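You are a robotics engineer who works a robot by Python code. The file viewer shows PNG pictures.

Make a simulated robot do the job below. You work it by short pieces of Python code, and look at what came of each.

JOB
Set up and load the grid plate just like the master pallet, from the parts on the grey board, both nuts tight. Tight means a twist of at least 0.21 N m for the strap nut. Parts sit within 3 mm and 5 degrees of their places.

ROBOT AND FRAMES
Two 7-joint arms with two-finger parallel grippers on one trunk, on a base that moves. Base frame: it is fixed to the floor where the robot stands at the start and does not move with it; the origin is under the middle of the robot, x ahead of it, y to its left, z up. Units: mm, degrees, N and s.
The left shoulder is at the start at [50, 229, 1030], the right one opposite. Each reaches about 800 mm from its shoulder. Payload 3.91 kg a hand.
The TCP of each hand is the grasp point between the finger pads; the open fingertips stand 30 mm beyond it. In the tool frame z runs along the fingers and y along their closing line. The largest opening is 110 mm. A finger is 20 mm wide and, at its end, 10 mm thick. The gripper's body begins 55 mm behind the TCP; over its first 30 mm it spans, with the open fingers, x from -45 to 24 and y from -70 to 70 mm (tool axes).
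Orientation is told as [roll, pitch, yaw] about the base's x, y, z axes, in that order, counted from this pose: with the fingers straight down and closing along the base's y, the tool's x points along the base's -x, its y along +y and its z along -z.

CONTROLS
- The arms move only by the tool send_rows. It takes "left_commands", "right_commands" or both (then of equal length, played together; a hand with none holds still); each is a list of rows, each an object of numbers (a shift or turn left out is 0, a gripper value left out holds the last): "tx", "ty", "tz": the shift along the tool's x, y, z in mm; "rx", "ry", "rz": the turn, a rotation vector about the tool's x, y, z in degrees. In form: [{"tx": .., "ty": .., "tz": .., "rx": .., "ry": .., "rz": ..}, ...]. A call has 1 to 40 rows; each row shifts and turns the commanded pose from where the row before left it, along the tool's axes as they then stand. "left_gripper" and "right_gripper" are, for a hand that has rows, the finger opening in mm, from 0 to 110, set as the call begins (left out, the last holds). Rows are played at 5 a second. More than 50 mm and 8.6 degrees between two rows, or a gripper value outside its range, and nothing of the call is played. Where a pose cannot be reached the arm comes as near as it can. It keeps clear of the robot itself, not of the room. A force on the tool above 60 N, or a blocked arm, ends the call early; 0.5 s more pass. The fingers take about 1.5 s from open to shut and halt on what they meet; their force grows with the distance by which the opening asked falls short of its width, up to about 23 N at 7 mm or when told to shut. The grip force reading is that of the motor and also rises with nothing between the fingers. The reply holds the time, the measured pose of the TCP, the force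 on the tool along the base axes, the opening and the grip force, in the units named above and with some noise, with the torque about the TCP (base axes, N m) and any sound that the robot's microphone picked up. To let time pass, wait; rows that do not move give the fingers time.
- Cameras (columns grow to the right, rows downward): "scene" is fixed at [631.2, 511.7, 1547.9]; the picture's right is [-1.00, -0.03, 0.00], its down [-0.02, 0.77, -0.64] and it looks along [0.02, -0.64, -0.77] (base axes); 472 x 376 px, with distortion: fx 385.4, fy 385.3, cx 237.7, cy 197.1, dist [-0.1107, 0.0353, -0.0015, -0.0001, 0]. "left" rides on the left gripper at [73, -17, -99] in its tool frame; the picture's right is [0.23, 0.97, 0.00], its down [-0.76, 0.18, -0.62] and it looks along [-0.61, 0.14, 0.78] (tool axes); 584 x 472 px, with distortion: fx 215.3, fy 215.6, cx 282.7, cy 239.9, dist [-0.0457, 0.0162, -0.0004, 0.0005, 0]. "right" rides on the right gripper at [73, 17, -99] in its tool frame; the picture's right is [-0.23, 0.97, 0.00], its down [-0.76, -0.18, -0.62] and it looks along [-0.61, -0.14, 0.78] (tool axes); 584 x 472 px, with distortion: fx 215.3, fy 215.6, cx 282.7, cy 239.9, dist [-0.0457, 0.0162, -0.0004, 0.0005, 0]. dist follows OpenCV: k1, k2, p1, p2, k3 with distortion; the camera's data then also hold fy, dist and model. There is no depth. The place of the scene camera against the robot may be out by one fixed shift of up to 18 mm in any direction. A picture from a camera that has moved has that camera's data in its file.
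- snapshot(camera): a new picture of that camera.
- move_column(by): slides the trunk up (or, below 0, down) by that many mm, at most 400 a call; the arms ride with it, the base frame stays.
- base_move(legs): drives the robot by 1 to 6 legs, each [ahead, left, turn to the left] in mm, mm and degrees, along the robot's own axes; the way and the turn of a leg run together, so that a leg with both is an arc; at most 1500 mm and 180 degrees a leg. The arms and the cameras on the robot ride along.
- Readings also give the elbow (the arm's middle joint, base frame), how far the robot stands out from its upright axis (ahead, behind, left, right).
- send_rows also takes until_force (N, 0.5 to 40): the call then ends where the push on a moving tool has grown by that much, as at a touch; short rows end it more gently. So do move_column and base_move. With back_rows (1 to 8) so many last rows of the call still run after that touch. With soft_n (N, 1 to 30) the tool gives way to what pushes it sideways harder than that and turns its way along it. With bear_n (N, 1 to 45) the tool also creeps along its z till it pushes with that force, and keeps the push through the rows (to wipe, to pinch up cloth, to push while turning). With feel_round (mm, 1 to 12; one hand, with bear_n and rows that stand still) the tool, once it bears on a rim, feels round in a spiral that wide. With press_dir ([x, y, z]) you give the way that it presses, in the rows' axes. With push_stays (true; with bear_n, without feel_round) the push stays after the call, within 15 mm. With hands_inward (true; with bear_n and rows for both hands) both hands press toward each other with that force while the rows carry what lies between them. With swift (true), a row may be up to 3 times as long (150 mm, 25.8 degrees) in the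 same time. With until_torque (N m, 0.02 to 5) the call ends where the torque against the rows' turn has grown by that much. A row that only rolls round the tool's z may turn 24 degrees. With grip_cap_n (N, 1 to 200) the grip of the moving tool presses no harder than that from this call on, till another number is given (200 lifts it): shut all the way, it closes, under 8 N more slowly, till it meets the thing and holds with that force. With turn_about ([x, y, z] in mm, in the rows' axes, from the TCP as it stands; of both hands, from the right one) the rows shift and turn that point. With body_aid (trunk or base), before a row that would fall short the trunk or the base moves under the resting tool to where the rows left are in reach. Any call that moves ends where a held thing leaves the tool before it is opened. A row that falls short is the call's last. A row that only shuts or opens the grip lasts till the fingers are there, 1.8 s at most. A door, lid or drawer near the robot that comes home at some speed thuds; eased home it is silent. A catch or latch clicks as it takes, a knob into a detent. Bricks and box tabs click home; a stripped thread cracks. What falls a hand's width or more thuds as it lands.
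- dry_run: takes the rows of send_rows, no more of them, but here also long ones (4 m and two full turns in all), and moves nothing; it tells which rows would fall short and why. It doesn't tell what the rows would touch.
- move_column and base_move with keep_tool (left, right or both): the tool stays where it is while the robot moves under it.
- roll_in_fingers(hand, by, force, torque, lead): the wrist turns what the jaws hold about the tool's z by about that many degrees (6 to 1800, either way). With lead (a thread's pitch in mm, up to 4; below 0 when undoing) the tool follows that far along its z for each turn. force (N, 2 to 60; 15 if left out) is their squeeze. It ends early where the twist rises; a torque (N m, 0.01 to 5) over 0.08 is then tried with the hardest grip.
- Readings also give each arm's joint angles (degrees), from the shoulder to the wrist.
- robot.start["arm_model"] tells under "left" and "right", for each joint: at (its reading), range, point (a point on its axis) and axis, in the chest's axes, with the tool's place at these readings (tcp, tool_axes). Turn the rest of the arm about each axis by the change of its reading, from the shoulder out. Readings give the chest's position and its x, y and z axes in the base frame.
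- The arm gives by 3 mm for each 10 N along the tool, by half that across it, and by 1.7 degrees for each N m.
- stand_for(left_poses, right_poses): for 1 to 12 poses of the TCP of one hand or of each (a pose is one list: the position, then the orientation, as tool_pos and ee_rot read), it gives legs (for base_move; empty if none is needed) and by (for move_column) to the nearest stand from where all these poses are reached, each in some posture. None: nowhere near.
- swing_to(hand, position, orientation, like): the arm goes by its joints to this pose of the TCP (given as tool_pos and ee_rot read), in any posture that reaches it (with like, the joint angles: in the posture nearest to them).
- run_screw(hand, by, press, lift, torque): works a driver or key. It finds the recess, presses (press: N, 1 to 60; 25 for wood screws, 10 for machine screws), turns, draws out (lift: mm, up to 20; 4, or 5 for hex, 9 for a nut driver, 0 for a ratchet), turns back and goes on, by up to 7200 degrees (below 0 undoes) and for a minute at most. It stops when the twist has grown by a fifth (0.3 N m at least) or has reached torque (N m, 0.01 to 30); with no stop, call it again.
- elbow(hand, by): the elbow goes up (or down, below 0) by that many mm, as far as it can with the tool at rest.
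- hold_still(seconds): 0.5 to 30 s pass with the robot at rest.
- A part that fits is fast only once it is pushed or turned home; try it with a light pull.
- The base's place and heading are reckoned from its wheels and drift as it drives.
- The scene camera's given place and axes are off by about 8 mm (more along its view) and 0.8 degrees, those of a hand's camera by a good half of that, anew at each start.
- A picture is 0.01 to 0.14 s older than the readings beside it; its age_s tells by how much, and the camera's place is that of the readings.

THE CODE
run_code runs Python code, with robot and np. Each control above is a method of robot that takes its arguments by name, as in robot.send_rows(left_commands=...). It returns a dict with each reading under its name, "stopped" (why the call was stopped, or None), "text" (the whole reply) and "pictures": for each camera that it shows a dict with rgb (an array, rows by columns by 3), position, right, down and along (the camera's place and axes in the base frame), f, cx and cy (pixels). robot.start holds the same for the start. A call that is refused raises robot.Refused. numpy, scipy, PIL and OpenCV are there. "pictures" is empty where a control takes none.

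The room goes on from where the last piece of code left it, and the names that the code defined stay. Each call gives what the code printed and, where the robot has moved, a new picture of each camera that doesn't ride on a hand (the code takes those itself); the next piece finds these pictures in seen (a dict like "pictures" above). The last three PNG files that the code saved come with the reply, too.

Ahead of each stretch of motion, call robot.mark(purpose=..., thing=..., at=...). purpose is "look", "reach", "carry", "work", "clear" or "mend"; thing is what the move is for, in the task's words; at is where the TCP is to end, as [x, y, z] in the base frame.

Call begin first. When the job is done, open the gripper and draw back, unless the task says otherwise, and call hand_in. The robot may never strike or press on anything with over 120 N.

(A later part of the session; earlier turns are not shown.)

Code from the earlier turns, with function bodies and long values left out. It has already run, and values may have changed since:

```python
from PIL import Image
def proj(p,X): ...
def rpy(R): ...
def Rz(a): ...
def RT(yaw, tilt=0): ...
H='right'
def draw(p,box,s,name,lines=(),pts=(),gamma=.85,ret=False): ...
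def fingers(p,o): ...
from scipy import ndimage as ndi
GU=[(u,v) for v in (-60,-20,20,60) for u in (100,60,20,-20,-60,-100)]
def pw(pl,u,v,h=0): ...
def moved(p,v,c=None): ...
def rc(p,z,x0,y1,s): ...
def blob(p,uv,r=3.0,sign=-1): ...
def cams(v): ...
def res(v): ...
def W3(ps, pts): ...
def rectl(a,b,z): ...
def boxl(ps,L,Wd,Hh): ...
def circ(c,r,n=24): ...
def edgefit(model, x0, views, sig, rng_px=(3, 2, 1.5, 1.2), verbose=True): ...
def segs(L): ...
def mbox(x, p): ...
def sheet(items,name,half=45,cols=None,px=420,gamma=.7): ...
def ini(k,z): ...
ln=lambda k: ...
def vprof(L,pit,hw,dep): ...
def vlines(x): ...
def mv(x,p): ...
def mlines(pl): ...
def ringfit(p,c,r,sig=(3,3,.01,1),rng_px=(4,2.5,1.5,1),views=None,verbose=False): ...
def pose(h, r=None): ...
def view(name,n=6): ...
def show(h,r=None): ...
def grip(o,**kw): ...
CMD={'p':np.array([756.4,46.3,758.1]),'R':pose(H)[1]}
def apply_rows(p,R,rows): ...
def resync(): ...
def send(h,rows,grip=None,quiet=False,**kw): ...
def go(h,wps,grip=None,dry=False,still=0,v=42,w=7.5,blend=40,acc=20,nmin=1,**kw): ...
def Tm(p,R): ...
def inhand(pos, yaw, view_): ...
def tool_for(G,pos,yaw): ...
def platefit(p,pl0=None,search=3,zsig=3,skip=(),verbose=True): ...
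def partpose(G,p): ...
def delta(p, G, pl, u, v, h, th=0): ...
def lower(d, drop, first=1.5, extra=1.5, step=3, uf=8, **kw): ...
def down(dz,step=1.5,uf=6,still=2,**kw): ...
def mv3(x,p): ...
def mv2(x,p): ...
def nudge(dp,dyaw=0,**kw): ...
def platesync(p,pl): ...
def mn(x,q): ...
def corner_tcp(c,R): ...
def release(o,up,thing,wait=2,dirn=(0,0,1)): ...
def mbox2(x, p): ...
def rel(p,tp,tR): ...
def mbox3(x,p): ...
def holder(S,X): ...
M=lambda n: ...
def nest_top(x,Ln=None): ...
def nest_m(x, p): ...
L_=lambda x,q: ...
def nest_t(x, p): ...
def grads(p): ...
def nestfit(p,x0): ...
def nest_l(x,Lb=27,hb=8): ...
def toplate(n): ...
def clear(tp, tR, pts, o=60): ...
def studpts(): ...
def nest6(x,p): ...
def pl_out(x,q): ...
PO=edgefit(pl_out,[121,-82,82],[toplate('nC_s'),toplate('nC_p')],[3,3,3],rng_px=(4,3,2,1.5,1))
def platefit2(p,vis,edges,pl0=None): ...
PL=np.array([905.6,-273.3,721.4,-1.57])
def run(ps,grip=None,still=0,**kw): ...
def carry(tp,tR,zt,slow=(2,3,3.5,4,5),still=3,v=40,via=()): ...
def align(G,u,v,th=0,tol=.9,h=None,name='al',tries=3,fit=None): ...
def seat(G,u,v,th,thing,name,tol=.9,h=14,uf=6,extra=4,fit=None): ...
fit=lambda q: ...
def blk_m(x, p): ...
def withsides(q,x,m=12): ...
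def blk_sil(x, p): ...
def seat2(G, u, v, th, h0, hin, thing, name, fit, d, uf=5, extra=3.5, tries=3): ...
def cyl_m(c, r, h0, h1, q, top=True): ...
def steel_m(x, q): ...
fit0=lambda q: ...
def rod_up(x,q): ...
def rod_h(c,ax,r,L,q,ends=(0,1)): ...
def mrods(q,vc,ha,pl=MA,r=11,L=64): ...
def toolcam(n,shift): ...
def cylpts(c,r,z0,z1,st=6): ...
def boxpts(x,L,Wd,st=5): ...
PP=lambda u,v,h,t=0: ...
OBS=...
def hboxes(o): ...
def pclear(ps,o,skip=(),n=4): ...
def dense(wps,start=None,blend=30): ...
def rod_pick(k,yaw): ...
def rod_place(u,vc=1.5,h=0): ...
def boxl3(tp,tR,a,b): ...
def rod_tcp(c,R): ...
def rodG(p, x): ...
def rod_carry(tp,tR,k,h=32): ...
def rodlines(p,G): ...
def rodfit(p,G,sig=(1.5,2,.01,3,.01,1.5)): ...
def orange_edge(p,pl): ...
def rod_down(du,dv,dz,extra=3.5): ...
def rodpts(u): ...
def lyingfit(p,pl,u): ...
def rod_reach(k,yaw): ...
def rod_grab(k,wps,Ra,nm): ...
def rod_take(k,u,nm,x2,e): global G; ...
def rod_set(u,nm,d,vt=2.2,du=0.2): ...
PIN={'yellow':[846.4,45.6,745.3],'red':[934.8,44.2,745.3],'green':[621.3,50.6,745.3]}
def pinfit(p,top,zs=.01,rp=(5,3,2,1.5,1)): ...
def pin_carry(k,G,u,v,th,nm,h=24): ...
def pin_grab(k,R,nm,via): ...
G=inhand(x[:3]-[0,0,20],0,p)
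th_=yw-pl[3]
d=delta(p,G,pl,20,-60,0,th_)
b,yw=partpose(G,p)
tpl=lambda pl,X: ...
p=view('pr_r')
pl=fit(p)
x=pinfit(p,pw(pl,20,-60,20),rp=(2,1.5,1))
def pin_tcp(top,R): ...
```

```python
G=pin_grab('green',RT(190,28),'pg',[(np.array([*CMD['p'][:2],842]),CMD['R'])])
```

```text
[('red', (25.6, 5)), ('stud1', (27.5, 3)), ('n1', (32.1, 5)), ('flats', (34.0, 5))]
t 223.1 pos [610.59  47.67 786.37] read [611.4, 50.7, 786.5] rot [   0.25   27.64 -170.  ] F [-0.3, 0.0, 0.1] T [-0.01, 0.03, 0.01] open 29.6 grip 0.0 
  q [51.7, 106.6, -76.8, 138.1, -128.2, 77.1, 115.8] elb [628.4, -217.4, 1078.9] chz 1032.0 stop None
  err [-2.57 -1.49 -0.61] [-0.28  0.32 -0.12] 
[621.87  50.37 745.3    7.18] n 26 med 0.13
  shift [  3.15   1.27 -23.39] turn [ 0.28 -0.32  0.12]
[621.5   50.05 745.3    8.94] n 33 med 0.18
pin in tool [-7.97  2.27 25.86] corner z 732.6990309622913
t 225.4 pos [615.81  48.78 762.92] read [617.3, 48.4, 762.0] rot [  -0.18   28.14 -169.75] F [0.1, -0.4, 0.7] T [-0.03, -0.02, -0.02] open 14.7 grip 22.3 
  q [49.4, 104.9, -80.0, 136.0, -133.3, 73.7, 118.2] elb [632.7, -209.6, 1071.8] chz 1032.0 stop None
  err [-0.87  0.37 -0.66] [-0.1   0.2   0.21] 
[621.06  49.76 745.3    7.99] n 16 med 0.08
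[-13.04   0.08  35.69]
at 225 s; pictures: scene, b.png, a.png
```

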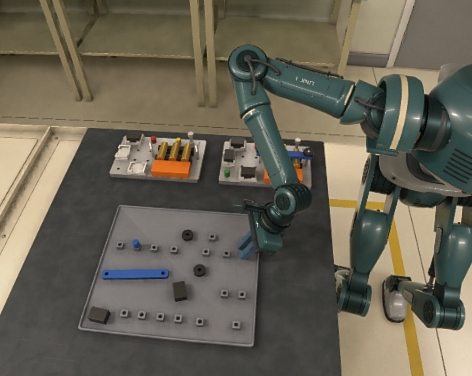

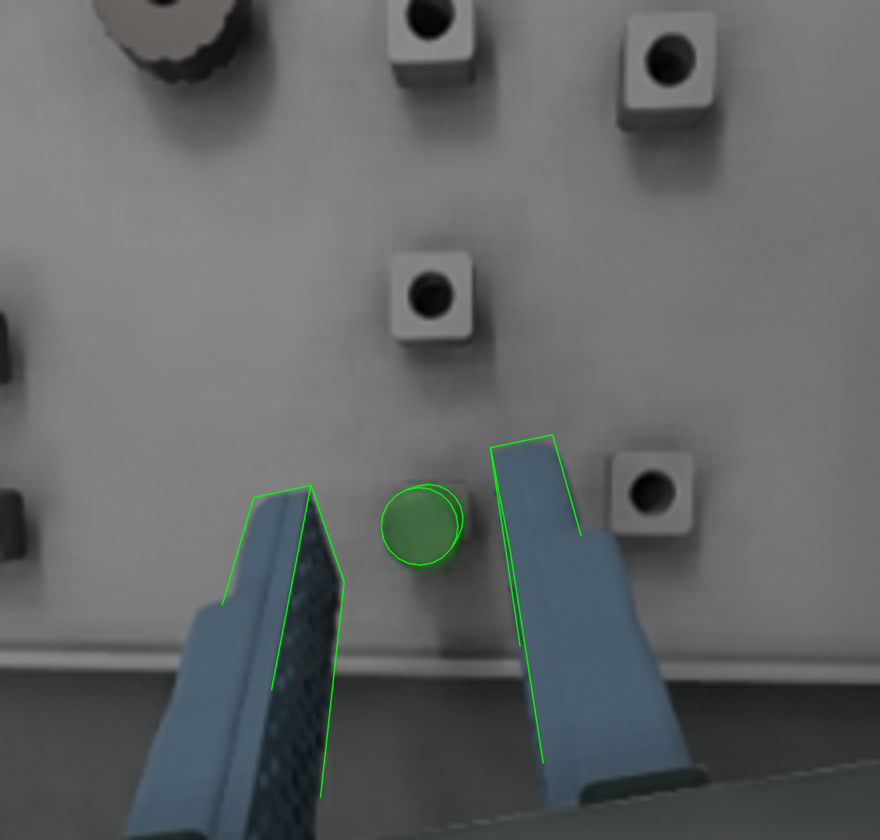

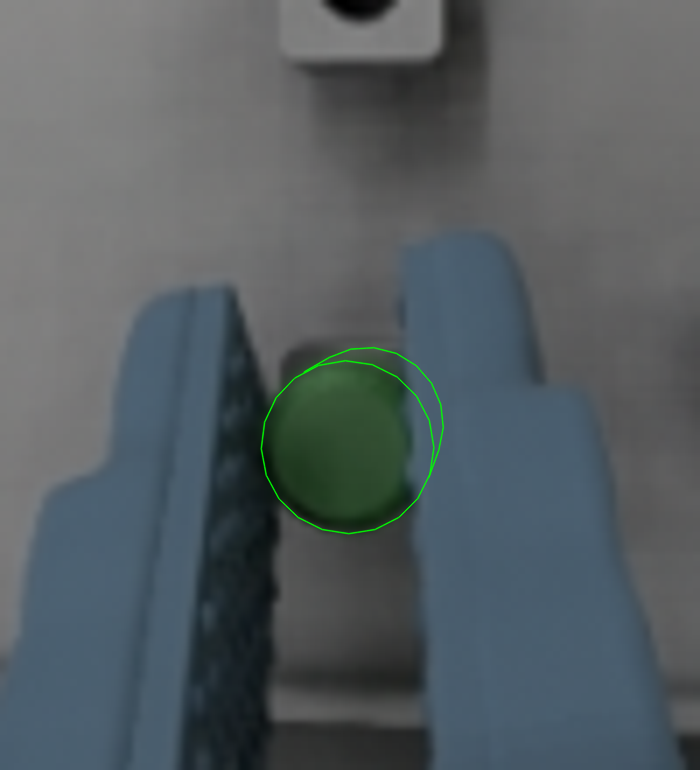

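```python
p,pl,th_=pin_carry('green',G,100,60,-10,'pg',h=21)
```

```text
[('table', (13.9, 4)), ('n2', (15.0, 4)), ('n3', (26.7, 5)), ('stud1', (37.4, 1))]
t 230.7 pos [1002.07 -219.93  781.25] read [1004.0, -219.4, 779.4] rot [  -0.05   28.27 -179.93] F [-0.4, 0.0, 0.5] T [0.02, 0.03, 0.03] open 14.7 grip 23.4 
  q [82.6, 108.1, -115.1, 39.5, -68.4, 44.2, 11.6] elb [624.1, -245.5, 1032.0] chz 1030.1 stop None
  err [ 0.2  -3.44  1.24] [-0.11 -0.13 -0.24] 
plate [ 905.47 -274.    721.49   -1.58] n 1 med px 0.0
[1007.49 -219.59  743.64] [(60, -20)]
[1007.47 -219.6   763.64    7.81] n 23 med 0.11
at 231 s; pictures: scene, a.png
```

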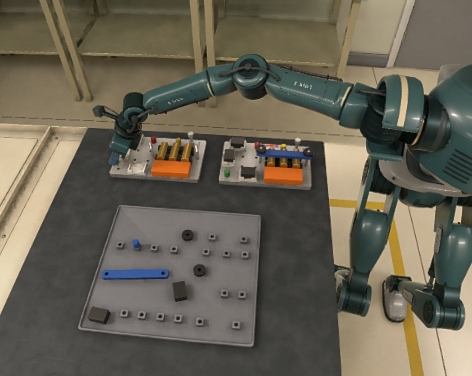

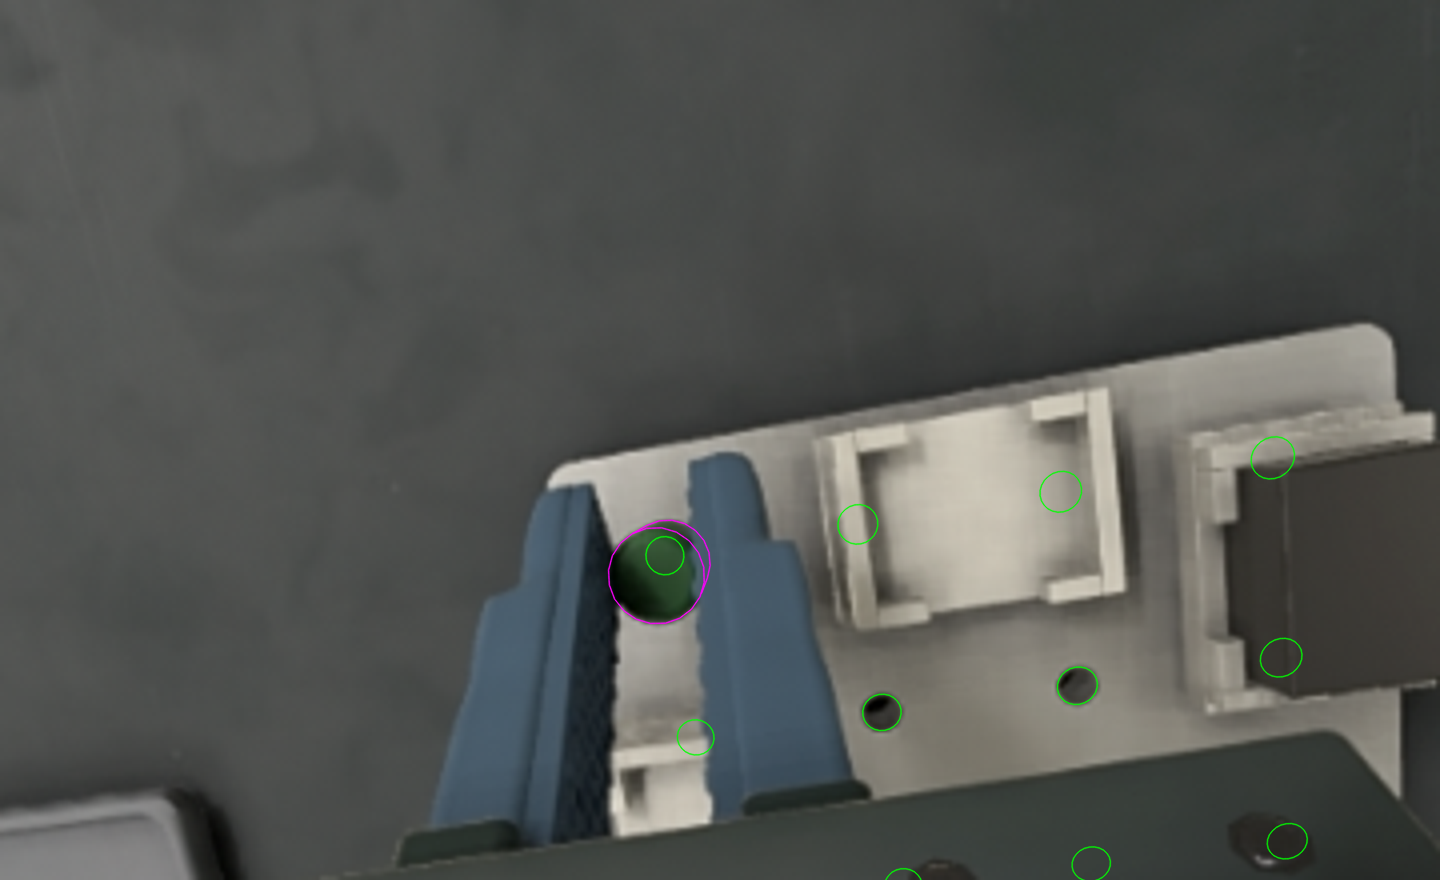

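```python
VIS=[(60,-20),(60,20)]
EDG=[((PO[0],-74),(PO[0],74)),((108,PO[1]),(116,PO[1])),((34,PO[1]),(48,PO[1]))]
pl,sg=platefit2(p,VIS,EDG); print(pl)
draw(p,(240,140,500,300),5,'a.png',sg+[circ(pw(pl,100,60),4)],gamma=.9)
d=delta(p,G,pl,100,60,0,th_)
```

```text
[ 905.58 -273.83  722.28   -1.56] n 124 med 0.12
[ 905.58 -273.83  722.28   -1.56]
  shift [ -0.23   2.93 -21.35] turn [0.11 0.13 0.01]
at 231 s; pictures: a.png
```

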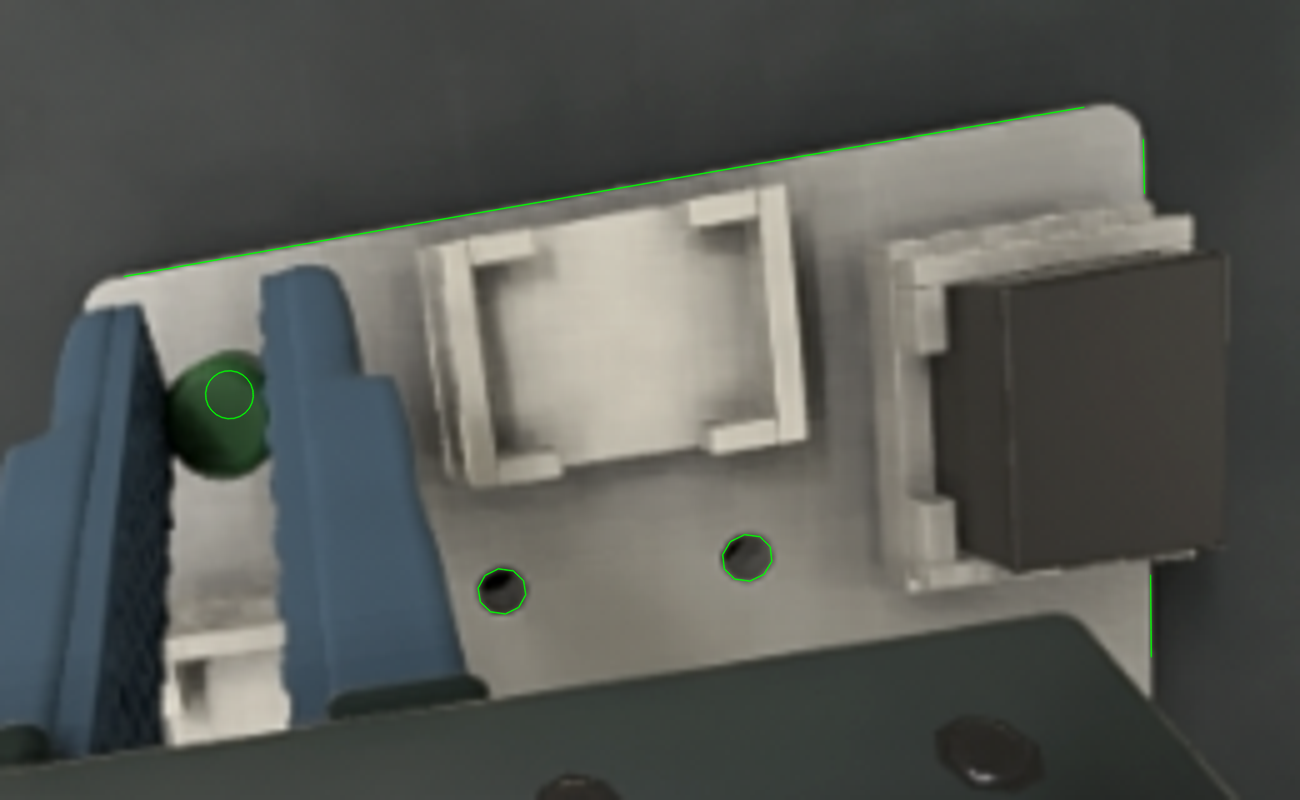

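```python
p,pl,left=seat2(G,100,60,th_,0,8,'green pin','pg',fit,d,tries=2)
b,yw=partpose(G,p); x=pinfit(p,b+[0,0,20],rp=(2,1.5,1)); print(tpl(pl,x)); show(H)
draw(p,(220,140,420,300),6,'a.png',[np.array(s) for s in cyl_m(pw(pl,100,60),7.8,0,20,p)]+platefit2(p,VIS,EDG)[1],gamma=.9)
```

```text
[ 906.81 -273.    721.92   -1.58] n 131 med 0.12
  shift [  0.19  -0.06 -11.21] turn [ 0.06  0.19 -0.  ]
[ 906.35 -273.26  721.37   -1.53] n 142 med 0.12
  shift [0.47 0.44 0.45] turn [-0.47  0.1   0.05]
  try 0 stopped F [0.4, -0.1, 0.9] left -0.5
[1006.94 -216.36  740.93    7.39] n 17 med 0.15
[99.03 59.56 19.56]
t 233.5 pos [1002.12 -216.8   758.53] read [1000.9, -216.6, 758.4] rot [ -0.71  28.24 179.76] F [0.4, -0.1, 0.9] T [-0.02, -0.01, -0.02] open 14.7 grip 23.0 
  q [87.8, 106.5, -123.8, 37.6, -64.1, 41.6, 10.0] elb [627.6, -239.2, 1020.7] chz 1030.1 stop stopped in row 8 (right hand): the force on the tool changed by as much as was asked; the commanded pose now lies on the row's line, as far along as the tool got
  NOTE ["stopped in row 8 (right hand): the force on the tool changed by as much as was asked; the commanded pose now lies on the row's line, as far along as the tool got"]
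[ 906.35 -273.26  721.37   -1.53] n 142 med 0.12
at 234 s; pictures: scene, a.png
```

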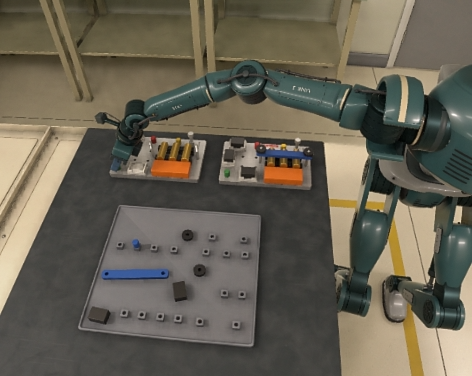

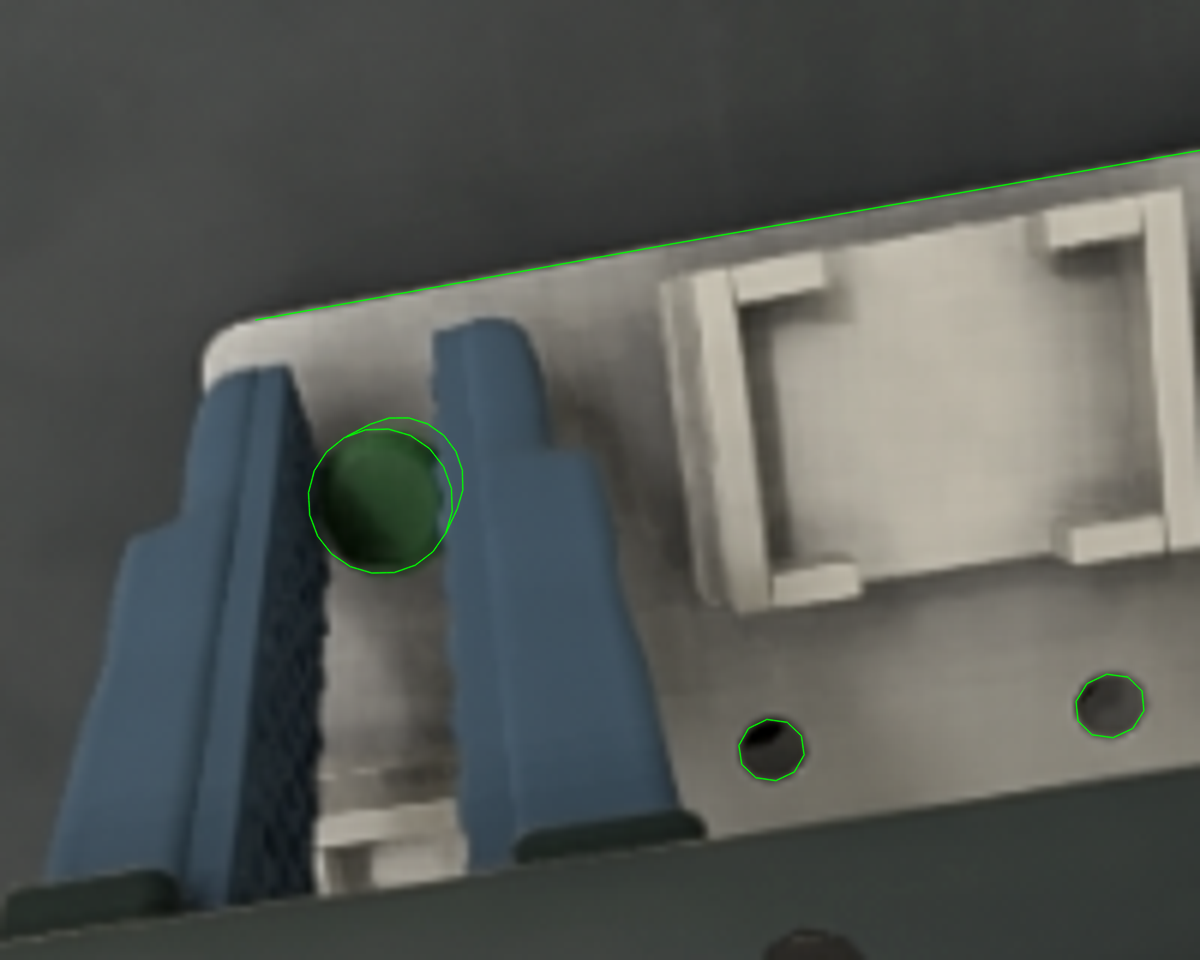

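```python
release(22,34,'green pin')
p=view('pg_r'); pl=fit(p); x=pinfit(p,pw(pl,100,60,20),rp=(2,1.5,1)); print('green at',tpl(pl,x))
xn=nestfit(p,[*pw(pl,100,0,16),pl[3]+90]); print('n2',tpl(pl,xn),xn[3]-pl[3]); N2=[*tpl(pl,xn)[:2],xn[3]-pl[3]]
draw(p,(220,140,420,300),5,'a.png',[np.array(s) for s in cyl_m(pw(pl,100,60),7.8,0,20,p)+nest_t(xn,p)],gamma=.9)
OBS['green']=cylpts(pw(PL,100,60),8,PL[2],PL[2]+20)
BB=np.array([765.5,158.5,733,105.5])
def blk_tcp(b,R,off=-3.5,dep=9.5):
    dr=R[:,2]*[1,1,0]; dr/=np.linalg.norm(dr); return corner_tcp(np.array(b[:3])+off*dr-[0,0,dep],R)
R=RT(BB[3]+90,30); tp=blk_tcp(BB,R); wps=[(np.array([*CMD['p'][:2],825]),CMD['R']),(tp+[0,0,62],R),(tp+[0,0,24],R)]
print(tp,pclear(dense(wps,blend=25),54,['blkB'])); go(H,wps+[(tp,R)],dry=True,blend=25)
Gt=np.linalg.inv(Tm(tp,R))@Tm(BB[:3]-[0,0,20],Rz(BB[3]))
t2,R2=tool_for(Gt,pw(PL,100,0,8),PL[3]+90); print(t2,rpy(R2),pclear([(t2+[0,0,z],R2) for z in range(0,70,5)],46,['blkB'],n=6))
go(H,[(t2+[0,0,60],R2),(t2,R2)],dry=True)
```

```text
[ 906.57 -274.02  721.19   -1.52] n 118 med 0.12
[1007.73 -216.75  741.19    7.88] n 24 med 0.12
green at [99.61 59.94 20.  ]
[1006.29 -276.5   738.05   88.52   40.53   36.5     3.84   10.88] n 82 med 0.12
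n2 [99.75  0.17 16.86] 90.04364051875798
[756.02 155.87 754.48] [('n2', (31.6, 4)), ('table', (33.5, 4)), ('green', (33.8, 4)), ('n3', (48.7, 5))]
15 every row is in reach
[ 995.73 -275.77  770.88] [  0.    30.   178.43] [('n2', (2.7, 5)), ('n1', (9.0, 4)), ('stud1', (15.8, 1)), ('green', (19.0, 5)), ('table', (26.2, 4)), ('n3', (30.7, 5))]
5 every row is in reach
at 235 s; pictures: scene, a.png
```

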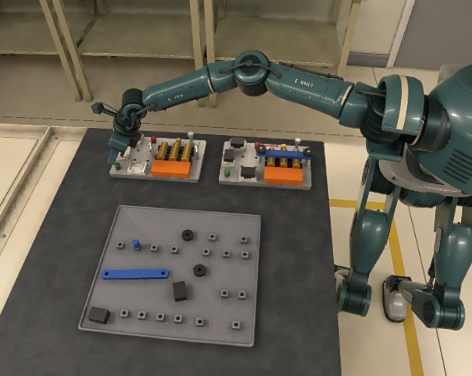

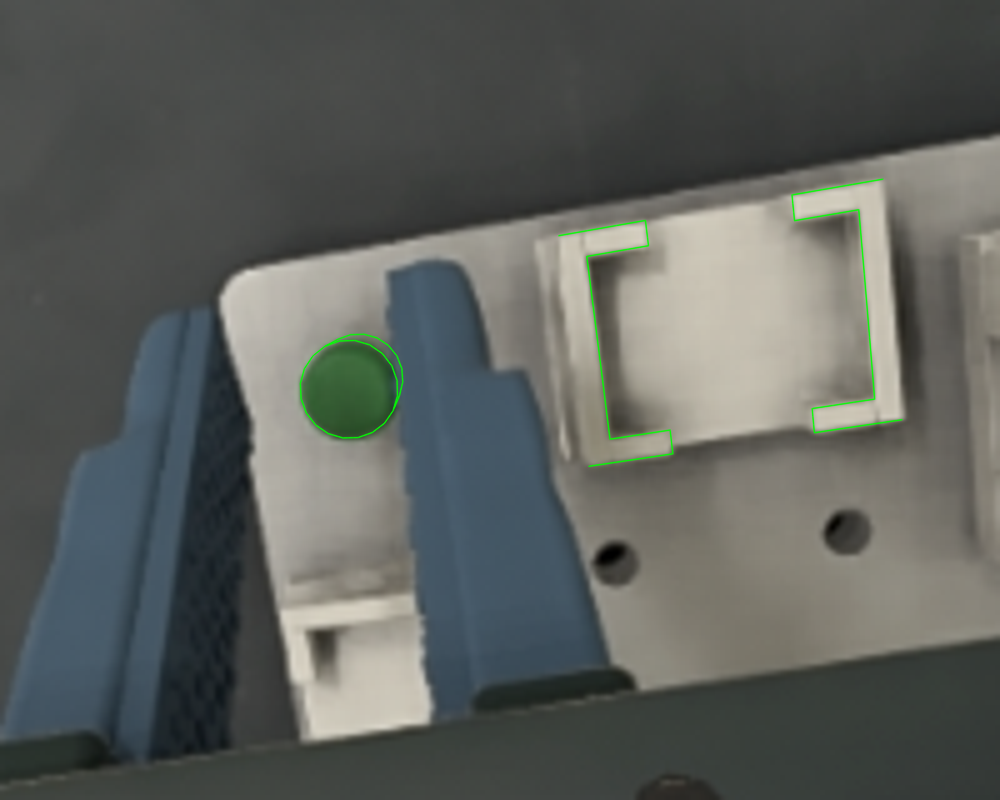

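```python
robot.mark(purpose='reach',thing='block for the crosswise nest',at=tp)
go(H,wps,grip=54,still=2,blend=25)
p=view('bb_h')
x=edgefit(blk_m,[*BB,39.2,26.7,20],[withsides(p,BB)],[5,5,2,4,.4,.4,.3],rng_px=(6,4,2.5,1.5,1))
draw(p,(180,100,400,290),5,'a.png',[np.array(s) for s in blk_m(x,withsides(p,BB))]+fingers(p,54),gamma=.8)
```

```text
t 238.4 pos [755.55 155.36 779.74] read [755.5, 155.9, 779.4] rot [   0.02   29.67 -164.42] F [0.2, 0.2, -0.7] T [-0.01, 0.04, -0.01] open 53.6 grip 0.1 
  q [49.1, 92.0, -65.4, 99.9, -122.5, 68.5, 85.3] elb [647.4, -158.5, 1025.8] chz 1026.1 stop None
  err [-0.45 -0.5   1.26] [-0.11  0.32  0.06] 
[765.39 156.59 733.37 105.85  40.1   25.65  20.  ] n 66 med 0.1
at 238 s; pictures: scene, a.png
```

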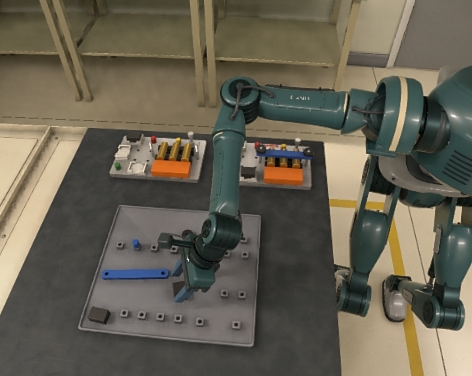

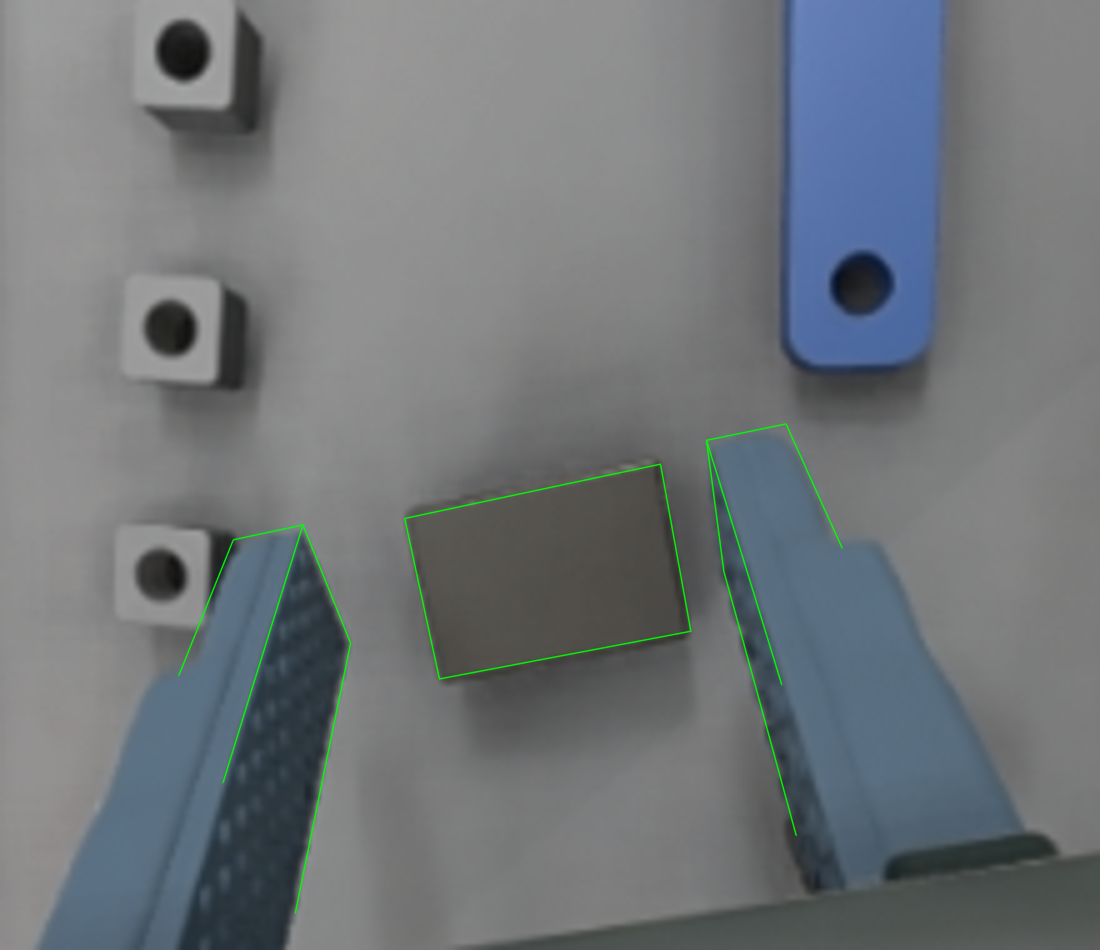

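```python
p=view('bb_h',12)
a=draw(p,(250,182,330,246),12,'a.png',[],gamma=.7,ret=True).astype(float)
lo,hi=np.percentile(a,[1,99]); Image.fromarray(np.clip((a-lo)/(hi-lo)*255,0,255).astype(np.uint8)).save('a.png')
def prof(p,x,axis,half,span,zz=0):
    # brightness profile across the block's top, in mm
    t=np.arange(-span,span+.01,.25); s=np.linspace(-half,half,15)
    T,S=np.meshgrid(t,s); L=np.stack([T,S,0*T+zz],-1) if axis==0 else np.stack([S,T,0*T+zz],-1)
    uv=proj(p,W3(x[:4],L.reshape(-1,3))); g=p['rgb'].astype(float).mean(2)
    return t,ndi.map_coordinates(g,[uv[:,1],uv[:,0]],order=3).reshape(T.shape).mean(0)
import matplotlib; matplotlib.use('Agg')
```

```text
Traceback (most recent call last):
  File "code111", line 11, in <module>
    import matplotlib; matplotlib.use('Agg')
    ^^^^^^^^^^^^^^^^^
ModuleNotFoundError: No module named 'matplotlib'
at 238 s; pictures: a.png
```

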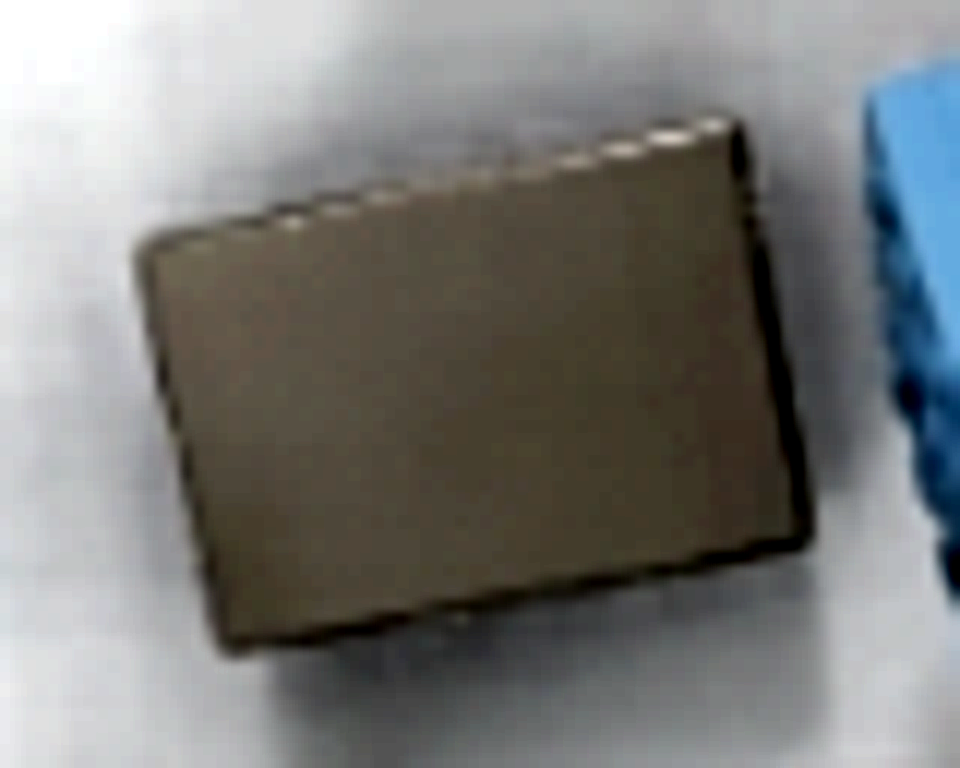

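```python
t,g=prof(p,x,1,12,17); print([(float(a),int(b)) for a,b in zip(t,g) if abs(a)>10.9 and (a*2)%1==0])
R=RT(x[3]+90,30); b0=np.array([x[0],x[1],733.2,x[3]])
go(H,[rel(p,blk_tcp(b0,R),R)],grip=48,still=2,quiet=True)
p=view('bb_g0',10); x=edgefit(mbox,[*b0,40,25.7],[p],[3,3,1,2,.2,.2],rng_px=(3,2,1.5,1))
print('block top in tool',p['R'].T@(x[:3]-p['tcp']),'corner z',(p['tcp']+p['R']@[-10,0,30])[2],rpy(p['R']))
draw(p,(220,150,360,280),7,'a.png',[np.array(s) for s in mbox(x,p)]+fingers(p,48),gamma=.8)
```

```text
[(-17.0, 79), (-16.5, 77), (-16.0, 76), (-15.5, 76), (-15.0, 75), (-14.5, 71), (-14.0, 67), (-13.5, 69), (-13.0, 70), (-12.5, 64), (-12.0, 61), (-11.5, 61), (-11.0, 61), (11.0, 55), (11.5, 56), (12.0, 56), (12.5, 54), (13.0, 47), (13.5, 42), (14.0, 47), (14.5, 52), (15.0, 54), (15.5, 55), (16.0, 55), (16.5, 55), (17.0, 57)]
  shift [  0.37  -1.45 -25.06] turn [ 0.11 -0.31  0.28]
[765.73 156.96 733.34 105.29  39.99  26.7 ] n 82 med 0.11
block top in tool [-0.64 -0.29 22.89] corner z 722.4861022492676 [   0.3    30.18 -163.94]
at 239 s; pictures: scene, a.png
```

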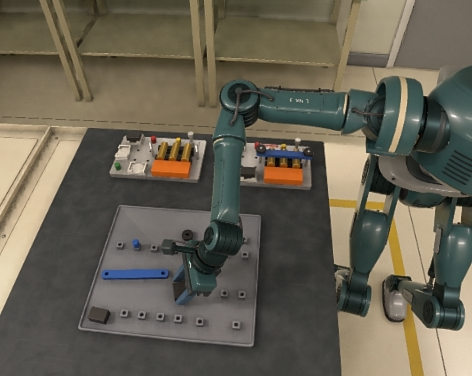

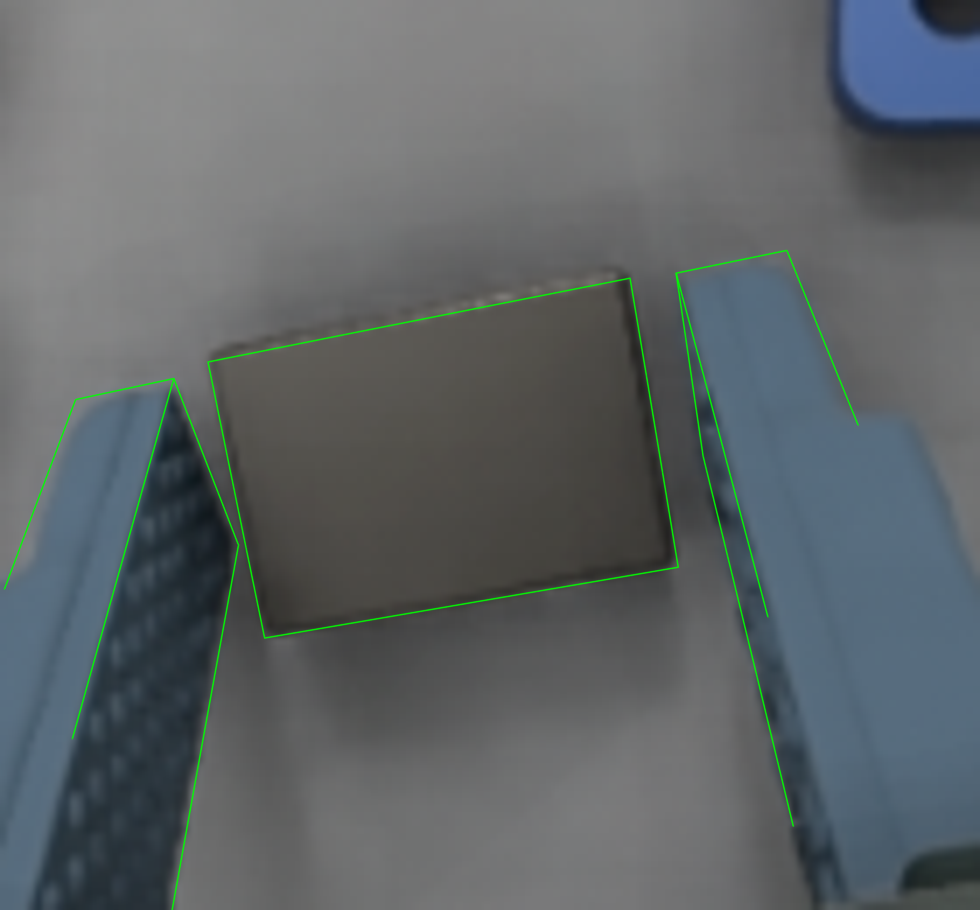

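```python
grip(0); p=view('bb_g1',12); resync()
x=edgefit(mbox,[*x[:4],40,26.7],[p],[3,3,.5,2,.2,.2],rng_px=(3,2,1.5,1))
t,g=prof(p,x,1,10,17); print([(float(a),int(b)) for a,b in zip(t,g) if 10.9<abs(a)<16 and (a*2)%1==0])
print('block top in tool',p['R'].T@(x[:3]-p['tcp']),'corner z',(p['tcp']+p['R']@[-10,0,30])[2],rpy(p['R']))
draw(p,(220,150,360,280),7,'a.png',[np.array(s) for s in mbox(x,p)],gamma=.8)
```

```text
t 240.3 pos [754.01 153.87 752.93] read [754.8, 155.2, 752.6] rot [  -0.01   30.14 -164.  ] F [0.4, -0.2, -0.3] T [0.05, -0.01, 0.02] open 39.6 grip 23.1 
  q [46.6, 91.1, -67.3, 99.3, -125.2, 64.8, 87.9] elb [647.1, -151.5, 1020.0] chz 1026.1 stop None
  err [-2.37 -0.54 -0.49] [-0.06  0.18  0.22] 
[764.36 156.66 733.28 105.45  39.11  26.72] n 79 med 0.14
[(-15.5, 76), (-15.0, 75), (-14.5, 68), (-14.0, 70), (-13.5, 75), (-13.0, 69), (-12.5, 66), (-12.0, 66), (-11.5, 66), (-11.0, 65), (11.0, 47), (11.5, 47), (12.0, 46), (12.5, 37), (13.0, 35), (13.5, 45), (14.0, 52), (14.5, 52), (15.0, 52), (15.5, 53)]
block top in tool [-0.6   0.18 22.38] corner z 721.9686058646964 [  -0.01   30.14 -164.  ]
at 240 s; pictures: scene, a.png
```

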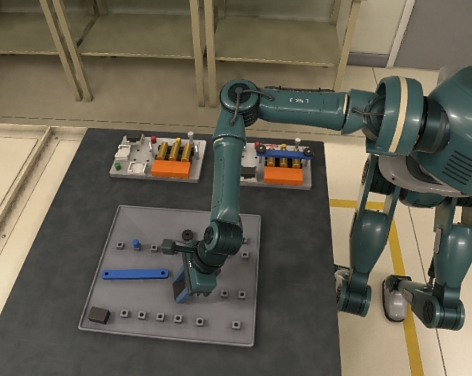

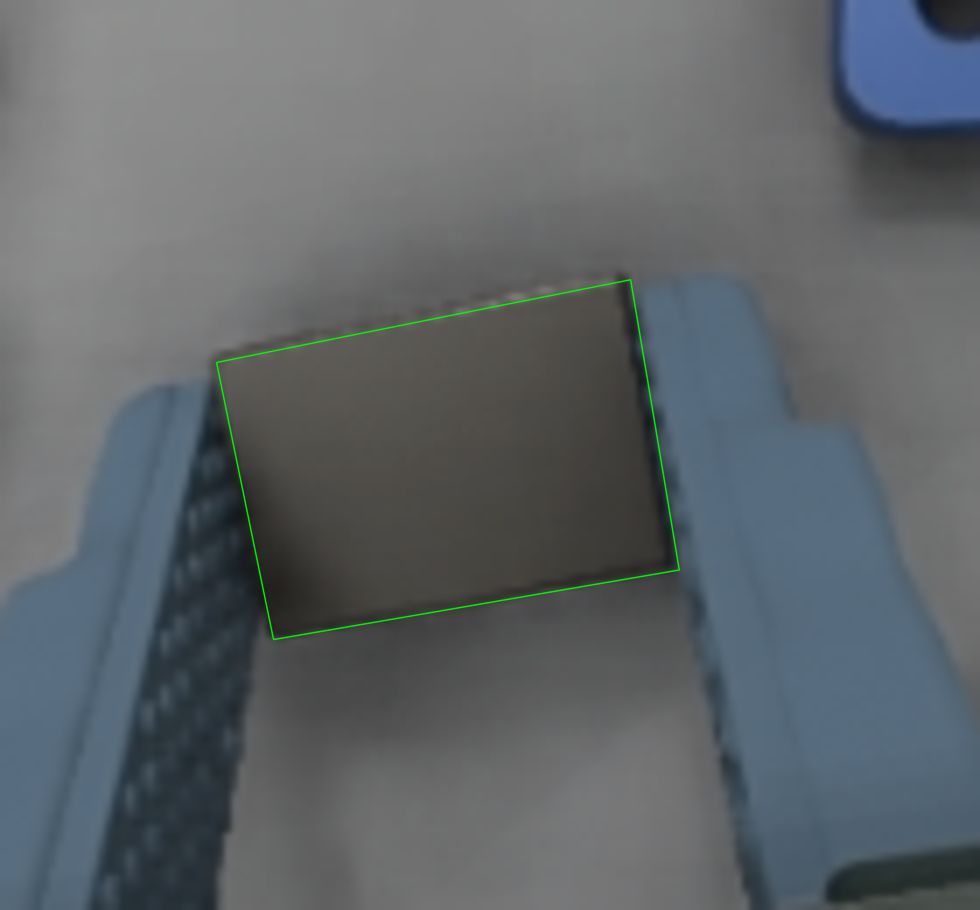

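```python
c=W3(x[:4],[[0,-.6,-20]])[0]; G=inhand(c,rpy(p['R'])[2]-90,p); print(G[:3,3]); G[1,3]=-.3
tp,tR=tool_for(G,pw(PL,99.8,0,8),PL[3]+90); print(tp,rpy(tR),pclear([(tp+[0,0,z],tR) for z in range(0,70,5)],46,['blkB'],n=4))
robot.mark(purpose='carry',thing='block for the crosswise nest',at=tp)
carry(tp+[0,0,19],tR,835,slow=(3,))
p=view('bb_p',10); b,yw=partpose(G,p); print(b,yw)
x=edgefit(mbox,[*W3([*b,yw],[[0,.6,20]])[0],yw,39.1,26.7],[p],[3,3,.1,2,.2,.2],rng_px=(3,2,1.5,1))
draw(p,(160,130,440,300),5,'a.png',[np.array(s) for s in mbox(x,p)]+[circ(pw(PL,a,b_),4) for a,b_ in GU],gamma=.8)
```

```text
[-10.12   0.19  39.98]
[ 994.04 -276.03  769.05] [ -0.01  30.14 178.43] [('n2', (0.9, 4)), ('n1', (8.7, 4)), ('stud1', (13.2, 1)), ('green', (19.3, 5))]
t 245.0 pos [ 995.08 -275.96  785.99] read [995.2, -275.5, 787.5] rot [ -0.33  30.23 177.9 ] F [-0.2, 1.3, -0.8] T [0.0, 0.04, -0.02] open 39.6 grip 22.6 
  q [88.2, 114.9, -115.1, 40.6, -73.0, 43.6, 8.9] elb [609.2, -277.8, 1028.0] chz 1033.4 stop None
  err [ 1.06  0.08 -2.04] [ 0.27 -0.1  -0.36] 
[1006.47 -275.85  746.36] 88.06303231859211
[1006.4  -276.07  766.37   87.63   39.44   27.56] n 90 med 0.12
at 245 s; pictures: scene, a.png
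```

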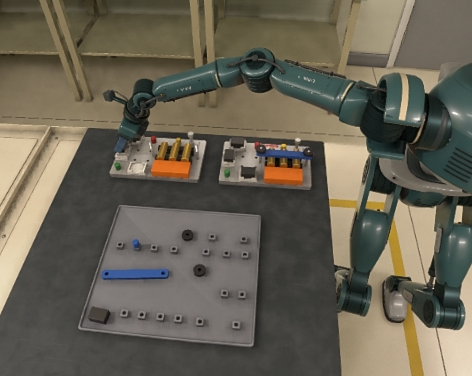

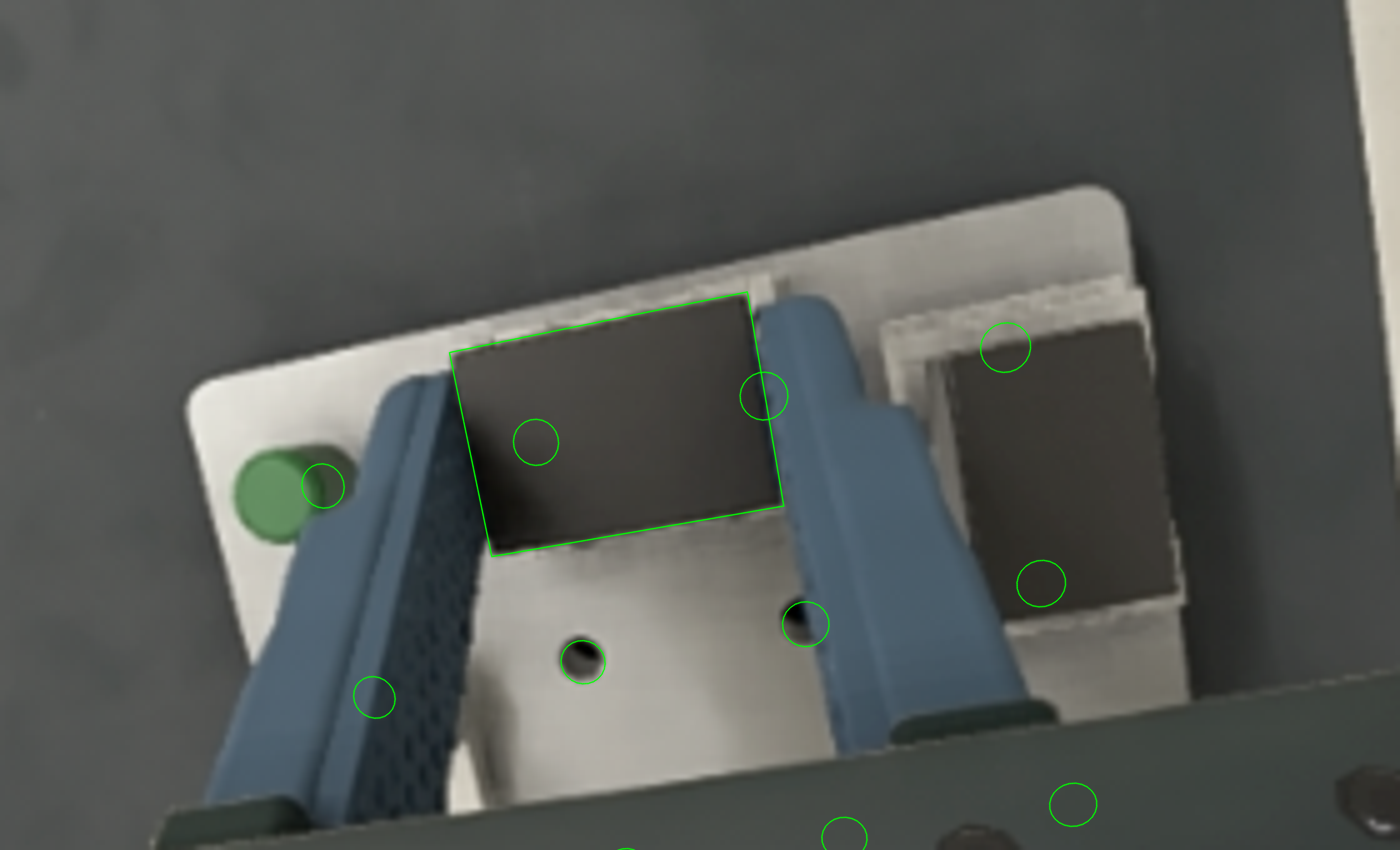

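```python
VIS=[(60,20)]
EDG=[((PO[0],-74),(PO[0],74)),((111,PO[1]),(116,PO[1])),((42,PO[1]),(50,PO[1])),((84,PO[2]),(115,PO[2]))]
pl,sg=platefit2(p,VIS,EDG); d=delta(p,G,pl,99.8,0,8,90)
draw(p,(160,130,440,300),5,'b.png',sg,gamma=.8)
assert np.linalg.norm(pl[:3]-PL[:3])<3
p,pl,left=seat2(G,99.8,0,90,8,8,'block for the crosswise nest','bb',fit,d,tries=1,extra=2.5)
b,yw=partpose(G,p); x=edgefit(mbox,[*(b+[0,0,20]),yw,39.4,27.5],[p],[3,3,.1,2,.2,.2],rng_px=(3,2,1.5,1)); print(tpl(pl,x),x[3]-pl[3]); show(H)
draw(p,(160,130,440,300),5,'a.png',[np.array(s) for s in mbox(x,p)]+platefit2(p,VIS,EDG)[1],gamma=.8)
```

```text
[ 906.2  -272.92  720.83   -1.59] n 111 med 0.1
  shift [ -0.44   0.28 -17.51] turn [-0.27  0.1   0.35]
[ 906.26 -272.89  721.46   -1.53] n 124 med 0.12
  shift [ 0.59  0.49 -0.84] turn [ 0.19  0.14 -0.13]
  try 0 stopped F [0.8, 0.5, 0.7] left 0.8
[1005.49 -276.28  750.32   88.1    39.32   27.73] n 89 med 0.13
[99.29 -0.74 28.86] 89.62918869440057
t 247.6 pos [ 994.11 -276.05  769.95] read [994.1, -276.2, 769.5] rot [  0.2   30.29 178.71] F [0.8, 0.5, 0.7] T [0.03, 0.04, -0.03] open 39.6 grip 22.9 
  q [91.7, 114.2, -120.0, 39.5, -72.0, 41.7, 7.8] elb [614.6, -272.0, 1020.6] chz 1033.4 stop stopped in row 10 (right hand): the force on the tool changed by as much as was asked; the commanded pose now lies on the row's line, as far along as the tool got
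  NOTE ["stopped in row 10 (right hand): the force on the tool changed by as much as was asked; the commanded pose now lies on the row's line, as far along as the tool got"]
[ 906.26 -272.89  721.46   -1.53] n 124 med 0.12
at 248 s; pictures: scene, b.png, a.png
```

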